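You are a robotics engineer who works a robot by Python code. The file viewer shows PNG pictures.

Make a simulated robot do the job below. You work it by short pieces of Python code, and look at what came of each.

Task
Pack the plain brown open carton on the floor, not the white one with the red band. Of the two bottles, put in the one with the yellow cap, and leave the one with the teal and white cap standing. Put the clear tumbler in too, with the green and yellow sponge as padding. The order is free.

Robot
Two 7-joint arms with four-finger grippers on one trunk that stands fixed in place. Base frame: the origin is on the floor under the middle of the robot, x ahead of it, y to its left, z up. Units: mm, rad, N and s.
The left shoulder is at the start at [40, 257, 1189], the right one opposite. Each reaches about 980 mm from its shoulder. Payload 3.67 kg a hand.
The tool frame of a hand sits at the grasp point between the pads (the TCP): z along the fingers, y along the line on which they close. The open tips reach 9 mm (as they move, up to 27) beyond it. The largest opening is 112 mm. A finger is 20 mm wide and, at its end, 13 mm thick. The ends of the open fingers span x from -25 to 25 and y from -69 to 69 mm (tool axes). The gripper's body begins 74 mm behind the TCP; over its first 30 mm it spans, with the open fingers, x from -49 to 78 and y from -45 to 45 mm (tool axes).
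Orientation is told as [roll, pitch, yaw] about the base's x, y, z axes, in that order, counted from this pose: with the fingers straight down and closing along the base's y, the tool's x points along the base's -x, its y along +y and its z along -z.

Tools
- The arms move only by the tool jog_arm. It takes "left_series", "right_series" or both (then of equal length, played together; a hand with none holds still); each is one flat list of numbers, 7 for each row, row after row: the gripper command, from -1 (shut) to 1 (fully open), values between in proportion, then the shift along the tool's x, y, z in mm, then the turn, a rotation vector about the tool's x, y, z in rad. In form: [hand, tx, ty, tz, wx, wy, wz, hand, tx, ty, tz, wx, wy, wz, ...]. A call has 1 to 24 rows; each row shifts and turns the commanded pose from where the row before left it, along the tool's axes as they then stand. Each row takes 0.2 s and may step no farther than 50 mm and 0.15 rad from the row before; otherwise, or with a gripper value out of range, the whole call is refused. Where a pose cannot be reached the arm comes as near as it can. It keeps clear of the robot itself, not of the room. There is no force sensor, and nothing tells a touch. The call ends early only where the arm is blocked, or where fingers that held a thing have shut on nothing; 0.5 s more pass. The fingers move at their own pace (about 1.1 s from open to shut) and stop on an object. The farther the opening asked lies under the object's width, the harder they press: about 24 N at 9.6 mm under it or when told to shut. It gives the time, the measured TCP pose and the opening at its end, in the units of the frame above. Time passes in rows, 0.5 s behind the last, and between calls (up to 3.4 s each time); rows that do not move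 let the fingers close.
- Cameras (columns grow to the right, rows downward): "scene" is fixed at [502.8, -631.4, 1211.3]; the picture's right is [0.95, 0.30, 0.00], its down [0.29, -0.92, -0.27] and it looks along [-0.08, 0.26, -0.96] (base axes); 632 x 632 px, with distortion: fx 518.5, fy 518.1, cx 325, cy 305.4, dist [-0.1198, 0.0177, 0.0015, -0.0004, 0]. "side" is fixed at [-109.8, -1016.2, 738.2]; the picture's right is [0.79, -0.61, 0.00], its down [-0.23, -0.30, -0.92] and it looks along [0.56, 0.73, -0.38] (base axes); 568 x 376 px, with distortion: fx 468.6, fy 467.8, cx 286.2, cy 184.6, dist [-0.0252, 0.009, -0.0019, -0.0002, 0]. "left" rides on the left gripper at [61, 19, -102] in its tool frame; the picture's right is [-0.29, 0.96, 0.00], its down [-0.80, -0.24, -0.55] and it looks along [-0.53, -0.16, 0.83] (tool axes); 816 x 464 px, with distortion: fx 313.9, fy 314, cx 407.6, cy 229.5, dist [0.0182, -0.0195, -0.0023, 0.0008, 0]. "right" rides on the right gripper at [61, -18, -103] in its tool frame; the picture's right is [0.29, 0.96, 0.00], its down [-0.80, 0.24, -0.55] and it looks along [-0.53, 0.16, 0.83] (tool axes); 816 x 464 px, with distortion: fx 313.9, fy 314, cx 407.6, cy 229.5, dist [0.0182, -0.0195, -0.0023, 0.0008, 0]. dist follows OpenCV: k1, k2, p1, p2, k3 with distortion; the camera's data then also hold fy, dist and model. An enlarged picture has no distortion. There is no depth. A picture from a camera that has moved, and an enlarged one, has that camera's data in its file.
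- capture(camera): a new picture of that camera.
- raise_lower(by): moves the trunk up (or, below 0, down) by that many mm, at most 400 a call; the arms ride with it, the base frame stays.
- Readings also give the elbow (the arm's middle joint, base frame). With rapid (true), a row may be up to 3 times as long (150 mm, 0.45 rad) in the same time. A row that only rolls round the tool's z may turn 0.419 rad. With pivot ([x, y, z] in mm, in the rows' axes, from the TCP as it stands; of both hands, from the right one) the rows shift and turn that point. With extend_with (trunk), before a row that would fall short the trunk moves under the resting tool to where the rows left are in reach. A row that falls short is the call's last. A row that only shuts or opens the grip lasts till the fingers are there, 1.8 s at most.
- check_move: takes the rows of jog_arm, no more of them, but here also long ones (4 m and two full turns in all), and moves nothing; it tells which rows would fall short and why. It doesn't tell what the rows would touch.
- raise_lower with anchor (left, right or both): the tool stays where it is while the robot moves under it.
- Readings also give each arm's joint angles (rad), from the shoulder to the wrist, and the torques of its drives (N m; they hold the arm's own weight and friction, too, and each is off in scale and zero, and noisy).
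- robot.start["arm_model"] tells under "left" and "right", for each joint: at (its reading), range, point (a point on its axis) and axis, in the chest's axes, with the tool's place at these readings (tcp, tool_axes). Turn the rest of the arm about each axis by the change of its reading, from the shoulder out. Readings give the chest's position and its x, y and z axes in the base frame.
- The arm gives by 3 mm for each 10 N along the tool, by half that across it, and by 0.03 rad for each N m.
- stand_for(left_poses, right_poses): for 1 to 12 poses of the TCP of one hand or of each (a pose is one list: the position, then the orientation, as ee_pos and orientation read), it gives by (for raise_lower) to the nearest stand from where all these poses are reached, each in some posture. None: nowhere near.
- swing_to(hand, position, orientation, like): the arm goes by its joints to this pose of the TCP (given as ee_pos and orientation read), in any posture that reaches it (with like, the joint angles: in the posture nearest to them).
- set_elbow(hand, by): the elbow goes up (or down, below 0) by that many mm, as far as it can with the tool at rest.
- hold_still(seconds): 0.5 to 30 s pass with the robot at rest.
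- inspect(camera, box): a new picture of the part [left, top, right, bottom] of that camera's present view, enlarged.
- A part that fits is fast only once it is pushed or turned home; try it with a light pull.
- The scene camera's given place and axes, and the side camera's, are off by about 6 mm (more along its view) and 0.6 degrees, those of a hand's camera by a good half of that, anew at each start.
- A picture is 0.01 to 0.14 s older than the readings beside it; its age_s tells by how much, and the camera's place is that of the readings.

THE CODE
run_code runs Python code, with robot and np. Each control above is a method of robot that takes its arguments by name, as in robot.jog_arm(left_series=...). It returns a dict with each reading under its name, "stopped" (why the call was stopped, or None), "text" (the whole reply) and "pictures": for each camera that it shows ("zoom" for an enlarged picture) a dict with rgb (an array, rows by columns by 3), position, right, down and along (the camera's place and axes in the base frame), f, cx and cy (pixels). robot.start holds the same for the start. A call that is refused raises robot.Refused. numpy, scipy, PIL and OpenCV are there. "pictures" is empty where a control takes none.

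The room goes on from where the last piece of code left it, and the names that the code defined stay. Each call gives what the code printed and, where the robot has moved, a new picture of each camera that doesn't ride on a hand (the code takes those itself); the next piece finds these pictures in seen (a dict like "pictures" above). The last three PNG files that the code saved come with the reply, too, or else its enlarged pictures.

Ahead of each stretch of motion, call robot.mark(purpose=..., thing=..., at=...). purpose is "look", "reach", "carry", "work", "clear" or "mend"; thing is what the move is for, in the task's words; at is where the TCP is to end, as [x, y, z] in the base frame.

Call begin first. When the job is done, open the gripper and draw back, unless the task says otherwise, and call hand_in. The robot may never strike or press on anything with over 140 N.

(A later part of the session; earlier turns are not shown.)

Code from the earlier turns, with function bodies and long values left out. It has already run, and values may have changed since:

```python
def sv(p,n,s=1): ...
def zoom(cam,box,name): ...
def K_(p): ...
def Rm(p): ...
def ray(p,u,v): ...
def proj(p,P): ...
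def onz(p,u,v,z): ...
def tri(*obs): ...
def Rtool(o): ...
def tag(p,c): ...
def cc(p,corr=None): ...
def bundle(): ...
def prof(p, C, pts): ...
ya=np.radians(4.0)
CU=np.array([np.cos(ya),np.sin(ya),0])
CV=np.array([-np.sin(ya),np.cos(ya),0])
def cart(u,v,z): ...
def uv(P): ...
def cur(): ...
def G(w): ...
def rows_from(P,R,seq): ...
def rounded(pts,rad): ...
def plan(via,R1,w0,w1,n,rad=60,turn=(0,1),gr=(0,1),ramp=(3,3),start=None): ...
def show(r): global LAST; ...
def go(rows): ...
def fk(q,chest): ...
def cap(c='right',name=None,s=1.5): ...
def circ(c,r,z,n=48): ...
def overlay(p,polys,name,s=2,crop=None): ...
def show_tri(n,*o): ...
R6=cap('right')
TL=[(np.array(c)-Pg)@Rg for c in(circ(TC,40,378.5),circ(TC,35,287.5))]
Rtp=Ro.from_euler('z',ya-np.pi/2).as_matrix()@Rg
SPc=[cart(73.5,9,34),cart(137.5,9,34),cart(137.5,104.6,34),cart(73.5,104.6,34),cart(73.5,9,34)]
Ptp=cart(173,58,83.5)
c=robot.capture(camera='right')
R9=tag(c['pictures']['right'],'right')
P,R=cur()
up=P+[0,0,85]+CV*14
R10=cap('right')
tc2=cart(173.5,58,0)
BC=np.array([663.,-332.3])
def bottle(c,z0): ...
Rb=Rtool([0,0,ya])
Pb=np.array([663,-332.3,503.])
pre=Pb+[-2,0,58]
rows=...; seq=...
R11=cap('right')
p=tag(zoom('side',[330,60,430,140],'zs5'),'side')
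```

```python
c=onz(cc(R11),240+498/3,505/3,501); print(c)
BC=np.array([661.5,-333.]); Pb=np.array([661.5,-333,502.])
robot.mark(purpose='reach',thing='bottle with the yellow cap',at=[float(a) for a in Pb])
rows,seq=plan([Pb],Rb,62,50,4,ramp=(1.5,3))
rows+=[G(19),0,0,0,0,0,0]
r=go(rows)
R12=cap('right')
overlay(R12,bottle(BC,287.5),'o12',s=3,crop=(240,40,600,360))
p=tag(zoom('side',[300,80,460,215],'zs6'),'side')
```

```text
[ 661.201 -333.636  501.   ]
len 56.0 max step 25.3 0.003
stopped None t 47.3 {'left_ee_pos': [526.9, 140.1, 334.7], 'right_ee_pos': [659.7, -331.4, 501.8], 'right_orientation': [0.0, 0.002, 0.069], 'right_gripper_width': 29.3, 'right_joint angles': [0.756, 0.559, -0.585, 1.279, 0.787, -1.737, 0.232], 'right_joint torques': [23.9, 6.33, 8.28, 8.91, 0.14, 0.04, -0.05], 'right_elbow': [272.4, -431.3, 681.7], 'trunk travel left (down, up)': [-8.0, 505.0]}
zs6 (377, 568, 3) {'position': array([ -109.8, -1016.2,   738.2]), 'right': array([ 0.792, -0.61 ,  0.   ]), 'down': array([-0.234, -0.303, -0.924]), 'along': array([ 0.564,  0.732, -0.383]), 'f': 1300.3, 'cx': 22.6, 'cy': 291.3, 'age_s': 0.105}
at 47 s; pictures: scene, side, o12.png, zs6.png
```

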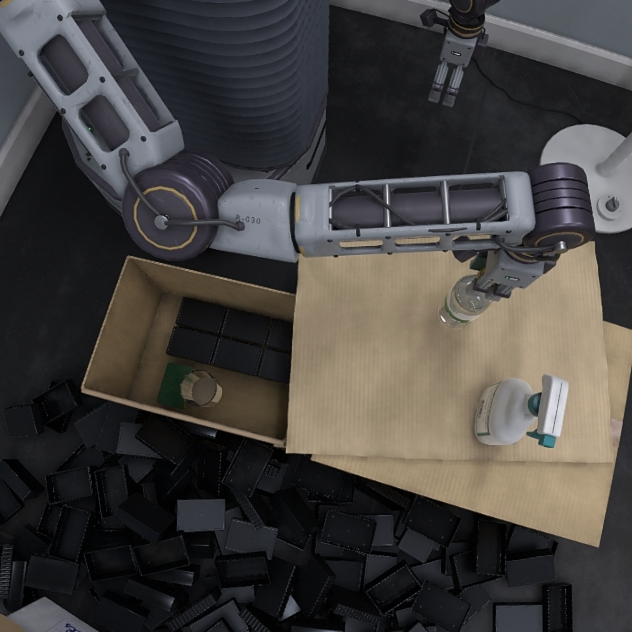

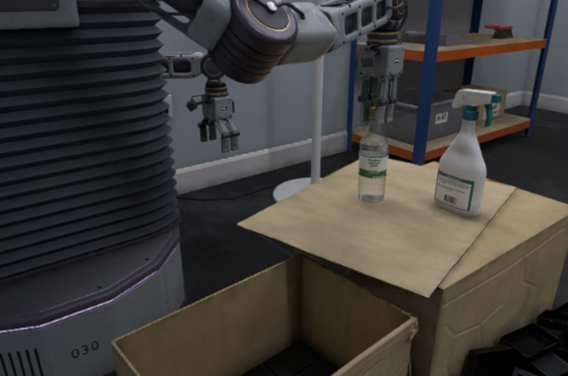

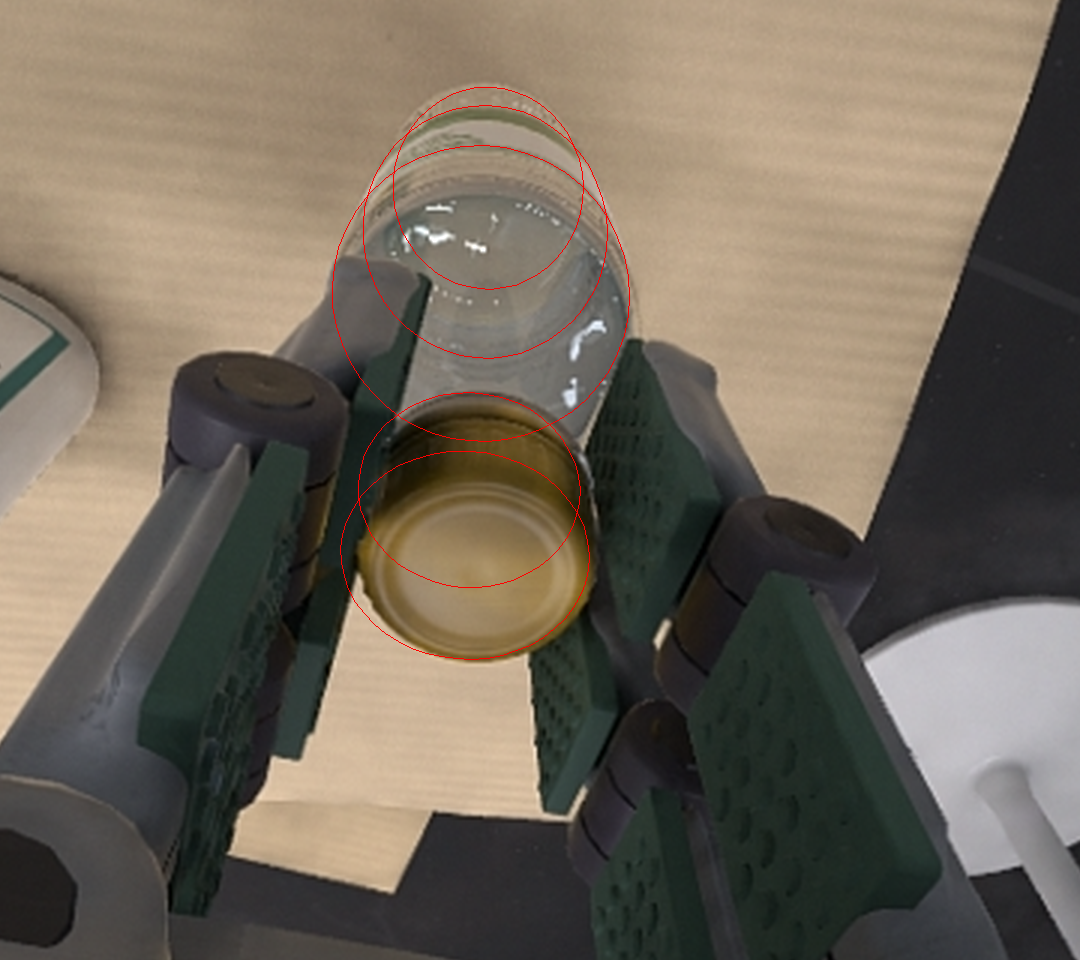

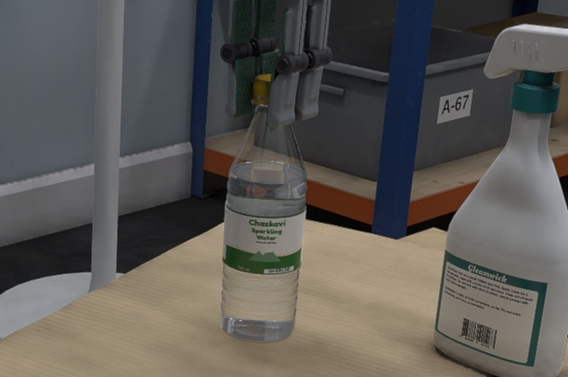

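```python
Pg,Rg=cur()
BL=[(np.array(c)-Pg)@Rg for c in bottle(Pg[:2]+[1,-.5],287.5)]
Pbp=cart(38.5,56,217.5)
rows,seq=plan([Pg+[0,0,55],np.array([330,-480,550]),cart(54,64,420),cart(44,57,280)],Rb,19,19,24,rad=[45,100,70],ramp=(4,4))
t=robot.check_move(right_series=rows)['text']; print(t)
print([tuple(int(a) for a in uv(s[0])) for s in seq])
if t=='every row is in reach':
    robot.mark(purpose='carry',thing='bottle with the yellow cap',at=[float(a) for a in Pbp])
    r=go(rows); P,R=cur(); print(uv(P))
    R13=cap('right')
    SPc=[p-CU*1.2 for p in SPc]
    walls=[[cart(0,150,4),cart(0,0,4),cart(200,0,4)]]
    overlay(R13,[P+t@R.T for t in BL]+[SPc]+walls,'o13',s=1.6)
    p=tag(zoom('scene',[70,300,230,460],'zc7'),'scene'); overlay(p,[P+t@R.T for t in BL]+[SPc],'zc7',s=1.4)
```

```text
len 820.0 max step 41.0 0.0
every row is in reach
[(636, 292, 506), (636, 292, 522), (626, 289, 545), (595, 277, 555), (556, 263, 555), (518, 249, 554), (479, 235, 553), (441, 220, 552), (403, 206, 552), (364, 192, 550), (326, 177, 545), (289, 163, 536), (253, 148, 523), (218, 134, 507), (184, 119, 489), (150, 105, 471), (117, 90, 453), (85, 77, 432), (61, 66, 400), (50, 61, 361), (47, 59, 325), (45, 58, 300), (44, 57, 285), (44, 57, 280)]
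stopped None t 53.1 {'left_ee_pos': [526.8, 140.0, 334.8], 'right_ee_pos': [86.1, -607.3, 276.1], 'right_orientation': [0.0, 0.002, 0.069], 'right_gripper_width': 29.3, 'right_joint angles': [-0.794, 0.192, 0.766, 1.777, 0.66, -1.293, -0.78], 'right_joint torques': [-6.08, 10.47, 8.62, 10.79, 0.0, -0.03, -0.03], 'right_elbow': [-186.5, -346.3, 632.4], 'trunk travel left (down, up)': [-8.0, 505.0]}
[ 45.2  57.7 276.1]
zc7 (632, 632, 3) {'position': array([ 502.8, -631.4, 1211.3]), 'right': array([0.954, 0.301, 0.   ]), 'down': array([ 0.29 , -0.918, -0.271]), 'along': array([-0.082,  0.258, -0.963]), 'f': 1928.2, 'cx': 986.5, 'cy': 27.7, 'age_s': 0.097}
at 53 s; pictures: scene, side, o13.png, zc7.png
```

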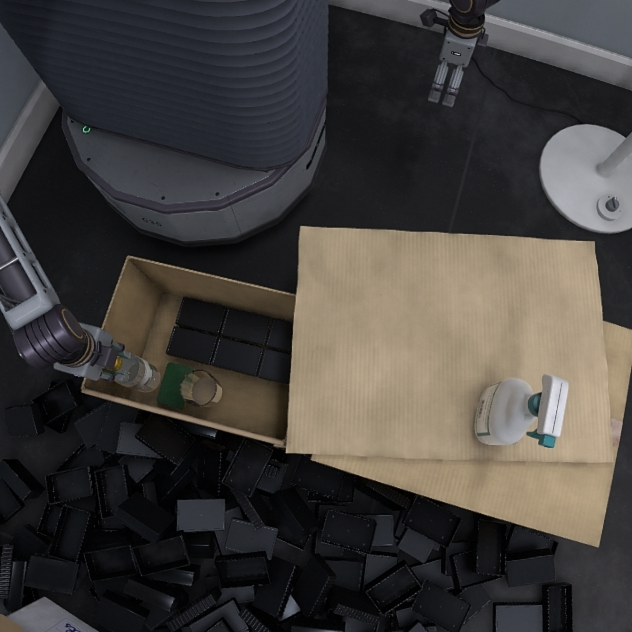

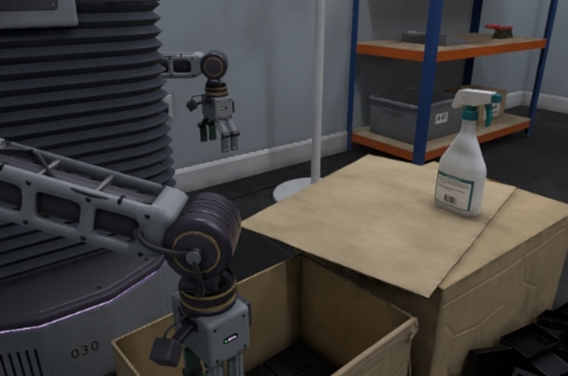

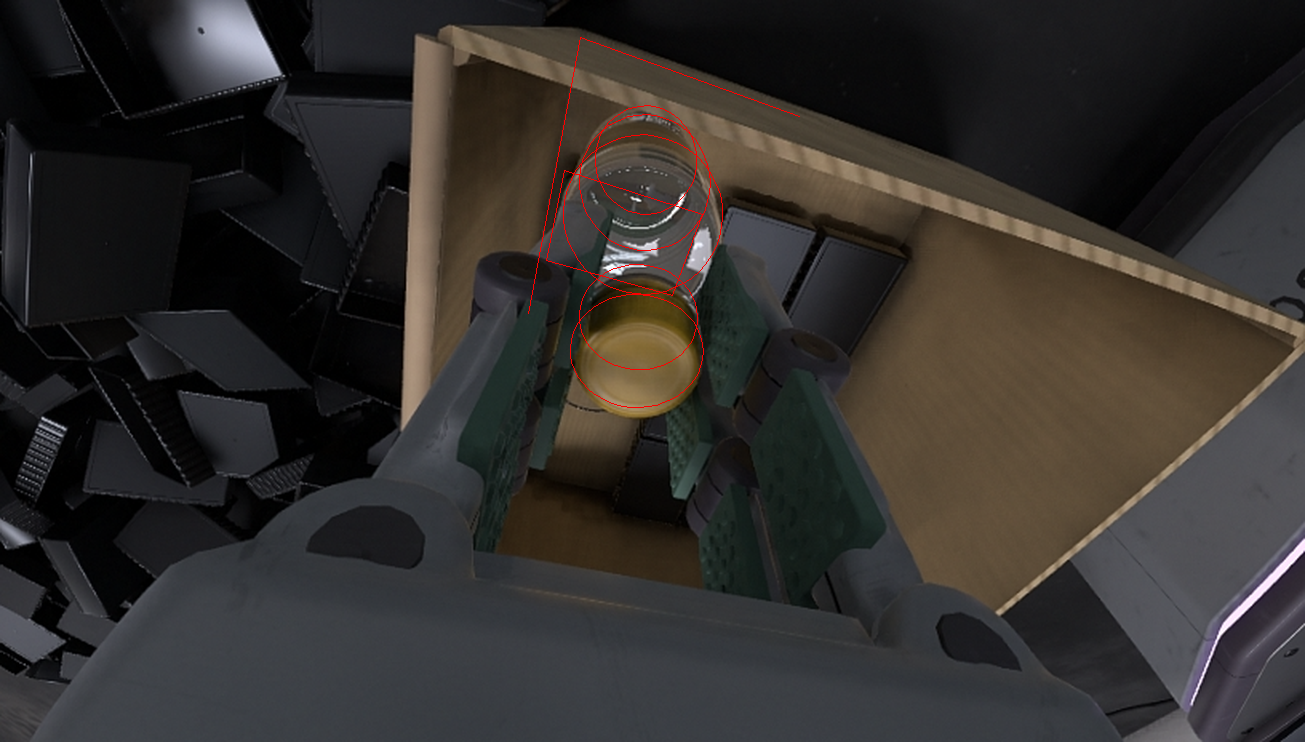

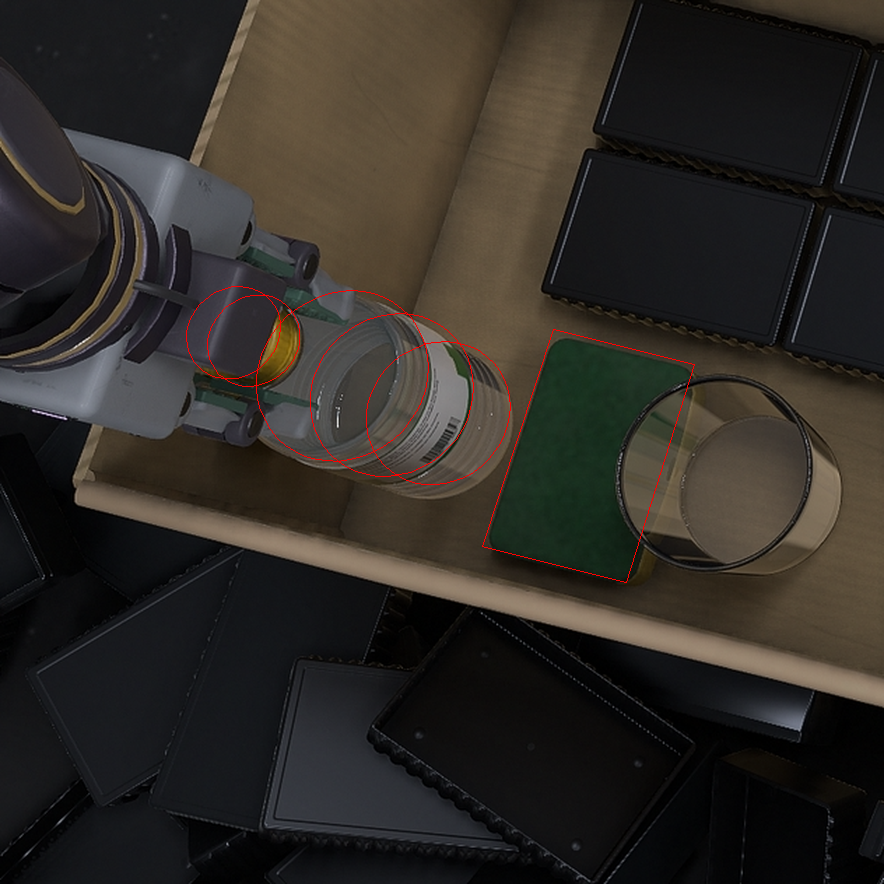

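```python
Pbp=cart(37.5,56,216.5)
robot.mark(purpose='carry',thing='bottle with the yellow cap',at=[float(a) for a in Pbp])
rows,seq=plan([cart(37,56,259),Pbp],Rb,19,19,7,rad=8,ramp=(2,5))
r=go(rows); P,R=cur(); print(uv(P))
R14=cap('right')
overlay(R14,[P+t@R.T for t in BL],'o14',s=1.6)
p=tag(zoom('scene',[70,300,230,460],'zc8'),'scene'); overlay(p,[P+t@R.T for t in BL[:1]]+[SPc],'zc8',s=1.4)
```

```text
len 61.0 max step 15.7 0.001
stopped None t 54.9 {'left_ee_pos': [526.8, 140.0, 334.8], 'right_ee_pos': [79.9, -609.0, 217.1], 'right_orientation': [0.005, -0.006, 0.071], 'right_gripper_width': 29.4, 'right_joint angles': [-0.728, 0.204, 0.716, 1.593, 0.648, -1.171, -0.836], 'right_joint torques': [-5.49, 12.22, 7.63, 10.38, 0.01, -0.02, -0.03], 'right_elbow': [-168.5, -350.3, 618.8], 'trunk travel left (down, up)': [-8.0, 505.0]}
[ 38.9  56.4 217.1]
zc8 (632, 632, 3) {'position': array([ 502.8, -631.4, 1211.3]), 'right': array([0.954, 0.301, 0.   ]), 'down': array([ 0.29 , -0.918, -0.271]), 'along': array([-0.082,  0.258, -0.963]), 'f': 1928.2, 'cx': 986.5, 'cy': 27.7, 'age_s': 0.074}
at 56 s; pictures: scene, side, o14.png, zc8.png
```

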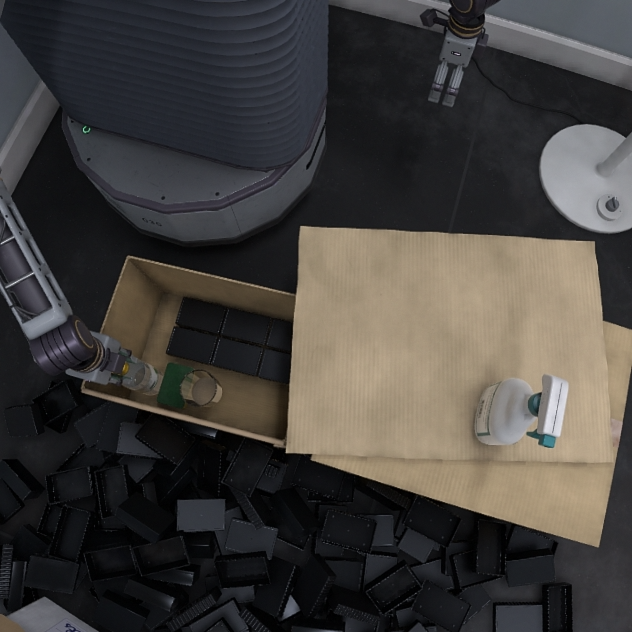

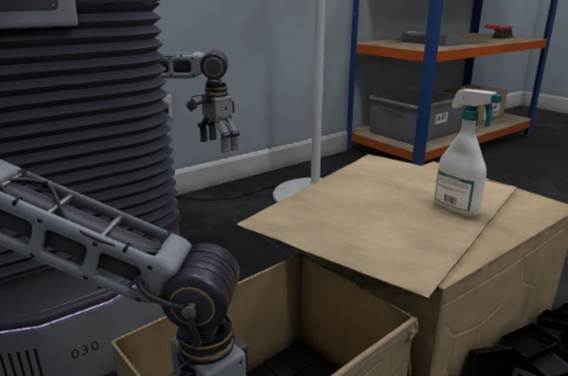

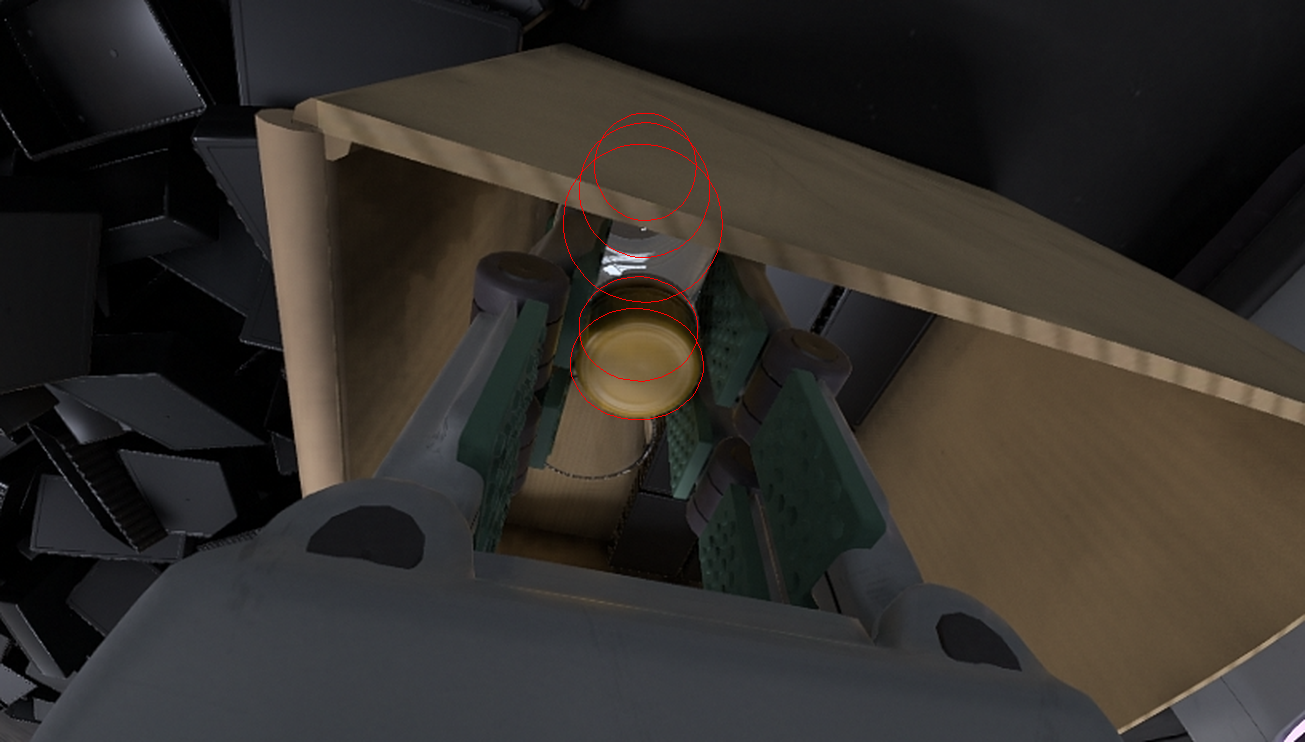

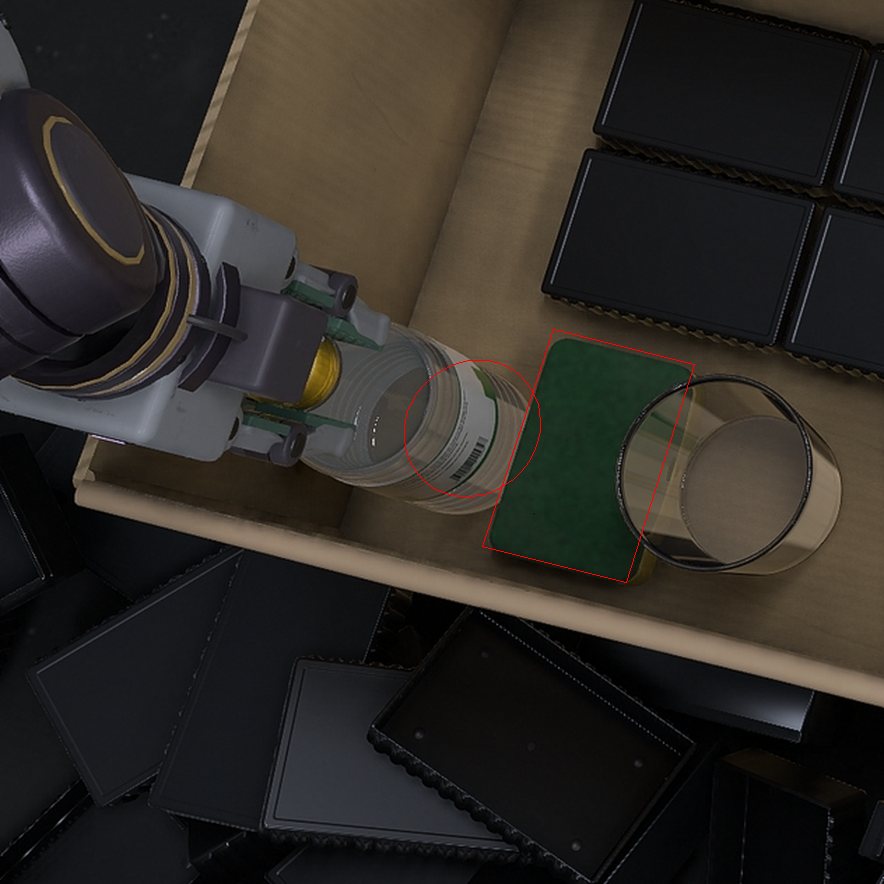

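```python
P,R=cur(); up=P+[15,60,215]
robot.mark(purpose='clear',thing='bottle with the yellow cap',at=[float(a) for a in up])
rows,seq=plan([P+[1,1,100],up],Rb,48,112,8,rad=45,gr=(.4,1),ramp=(3,2))
rows=[G(48),0,0,0,0,0,0]+rows
t=robot.check_move(right_series=rows)['text']; print(t)
if t=='every row is in reach':
    r=go(rows)
    R15=cap('right','r15')
    p=tag(zoom('scene',[70,300,230,460],'zc9'),'scene'); overlay(p,bottle(cart(39,55,0),4)[-1:],'zc9',s=1.4)
    p=zoom('scene',[320,240,580,500],'zt9')
```

```text
len 228.0 max step 41.5 0.001
every row is in reach
stopped None t 59.5 {'left_ee_pos': [526.8, 139.9, 334.7], 'right_ee_pos': [94.9, -549.0, 432.6], 'right_orientation': [-0.004, -0.001, 0.069], 'right_gripper_width': 111.8, 'right_joint angles': [-0.908, 0.058, 0.922, 2.274, 0.705, -1.623, -0.675], 'right_joint torques': [-6.24, 7.08, 6.98, 9.14, 0.07, -0.08, -0.1], 'right_elbow': [-224.7, -302.9, 658.1], 'trunk travel left (down, up)': [-8.0, 505.0]}
zc9 (632, 632, 3) {'position': array([ 502.8, -631.4, 1211.3]), 'right': array([0.954, 0.301, 0.   ]), 'down': array([ 0.29 , -0.918, -0.271]), 'along': array([-0.082,  0.258, -0.963]), 'f': 1928.2, 'cx': 986.5, 'cy': 27.7, 'age_s': 0.086}
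zt9 (632, 632, 3) {'position': array([ 502.8, -631.4, 1211.3]), 'right': array([0.954, 0.301, 0.   ]), 'down': array([ 0.29 , -0.918, -0.271]), 'along': array([-0.082,  0.258, -0.963]), 'f': 1202.3, 'cx': 11.6, 'cy': 158.1, 'age_s': 0.086}
at 59 s; pictures: scene, side, r15.png, zc9.png, zt9.png
```

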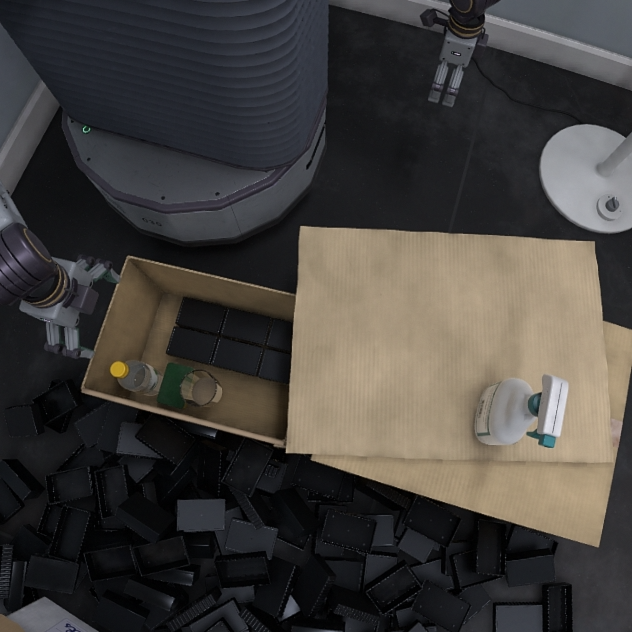

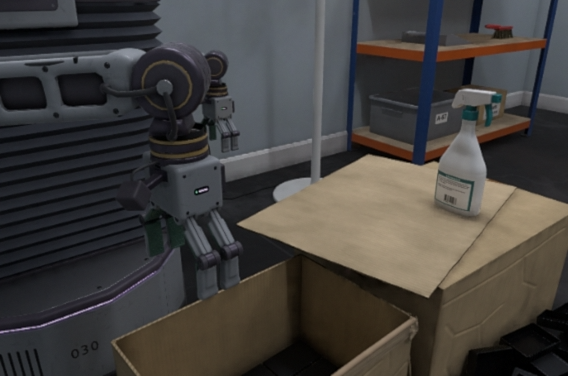

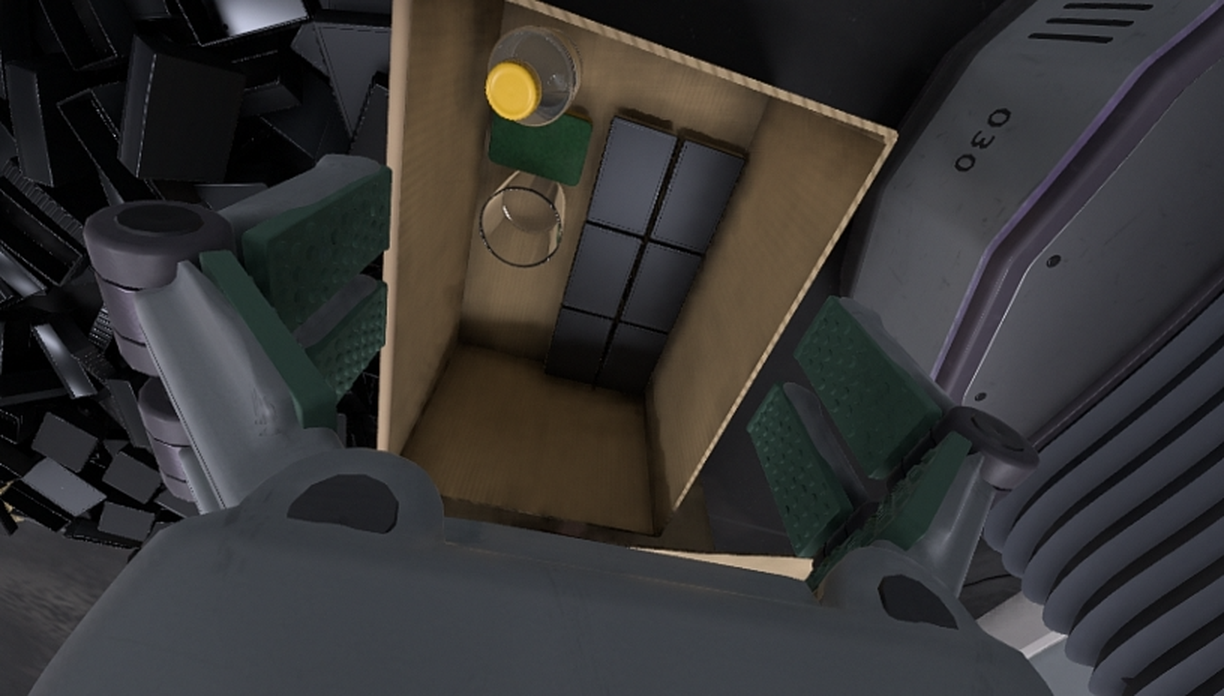

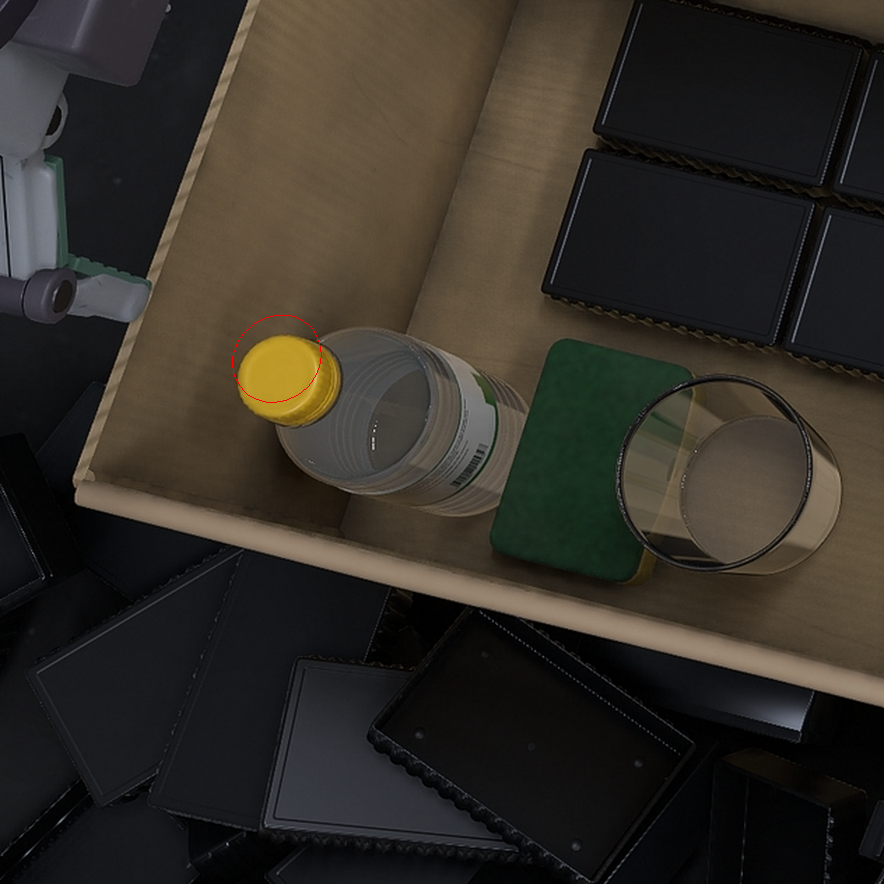

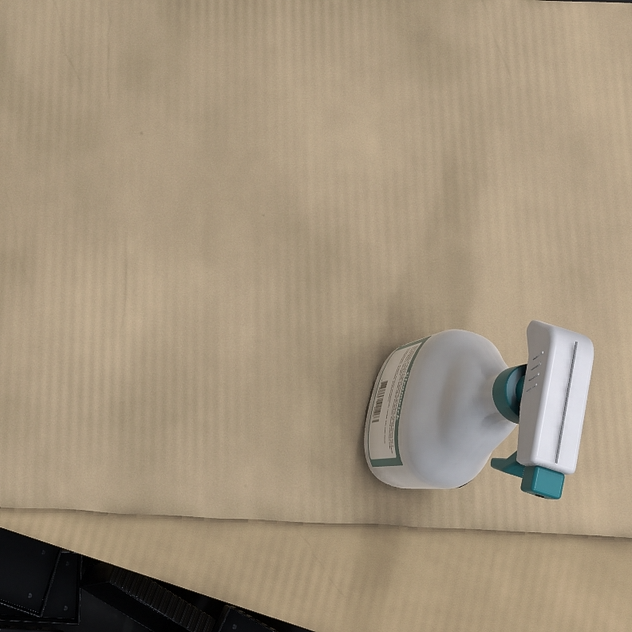

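Request:
hand_in()

```text
Handed in.
```

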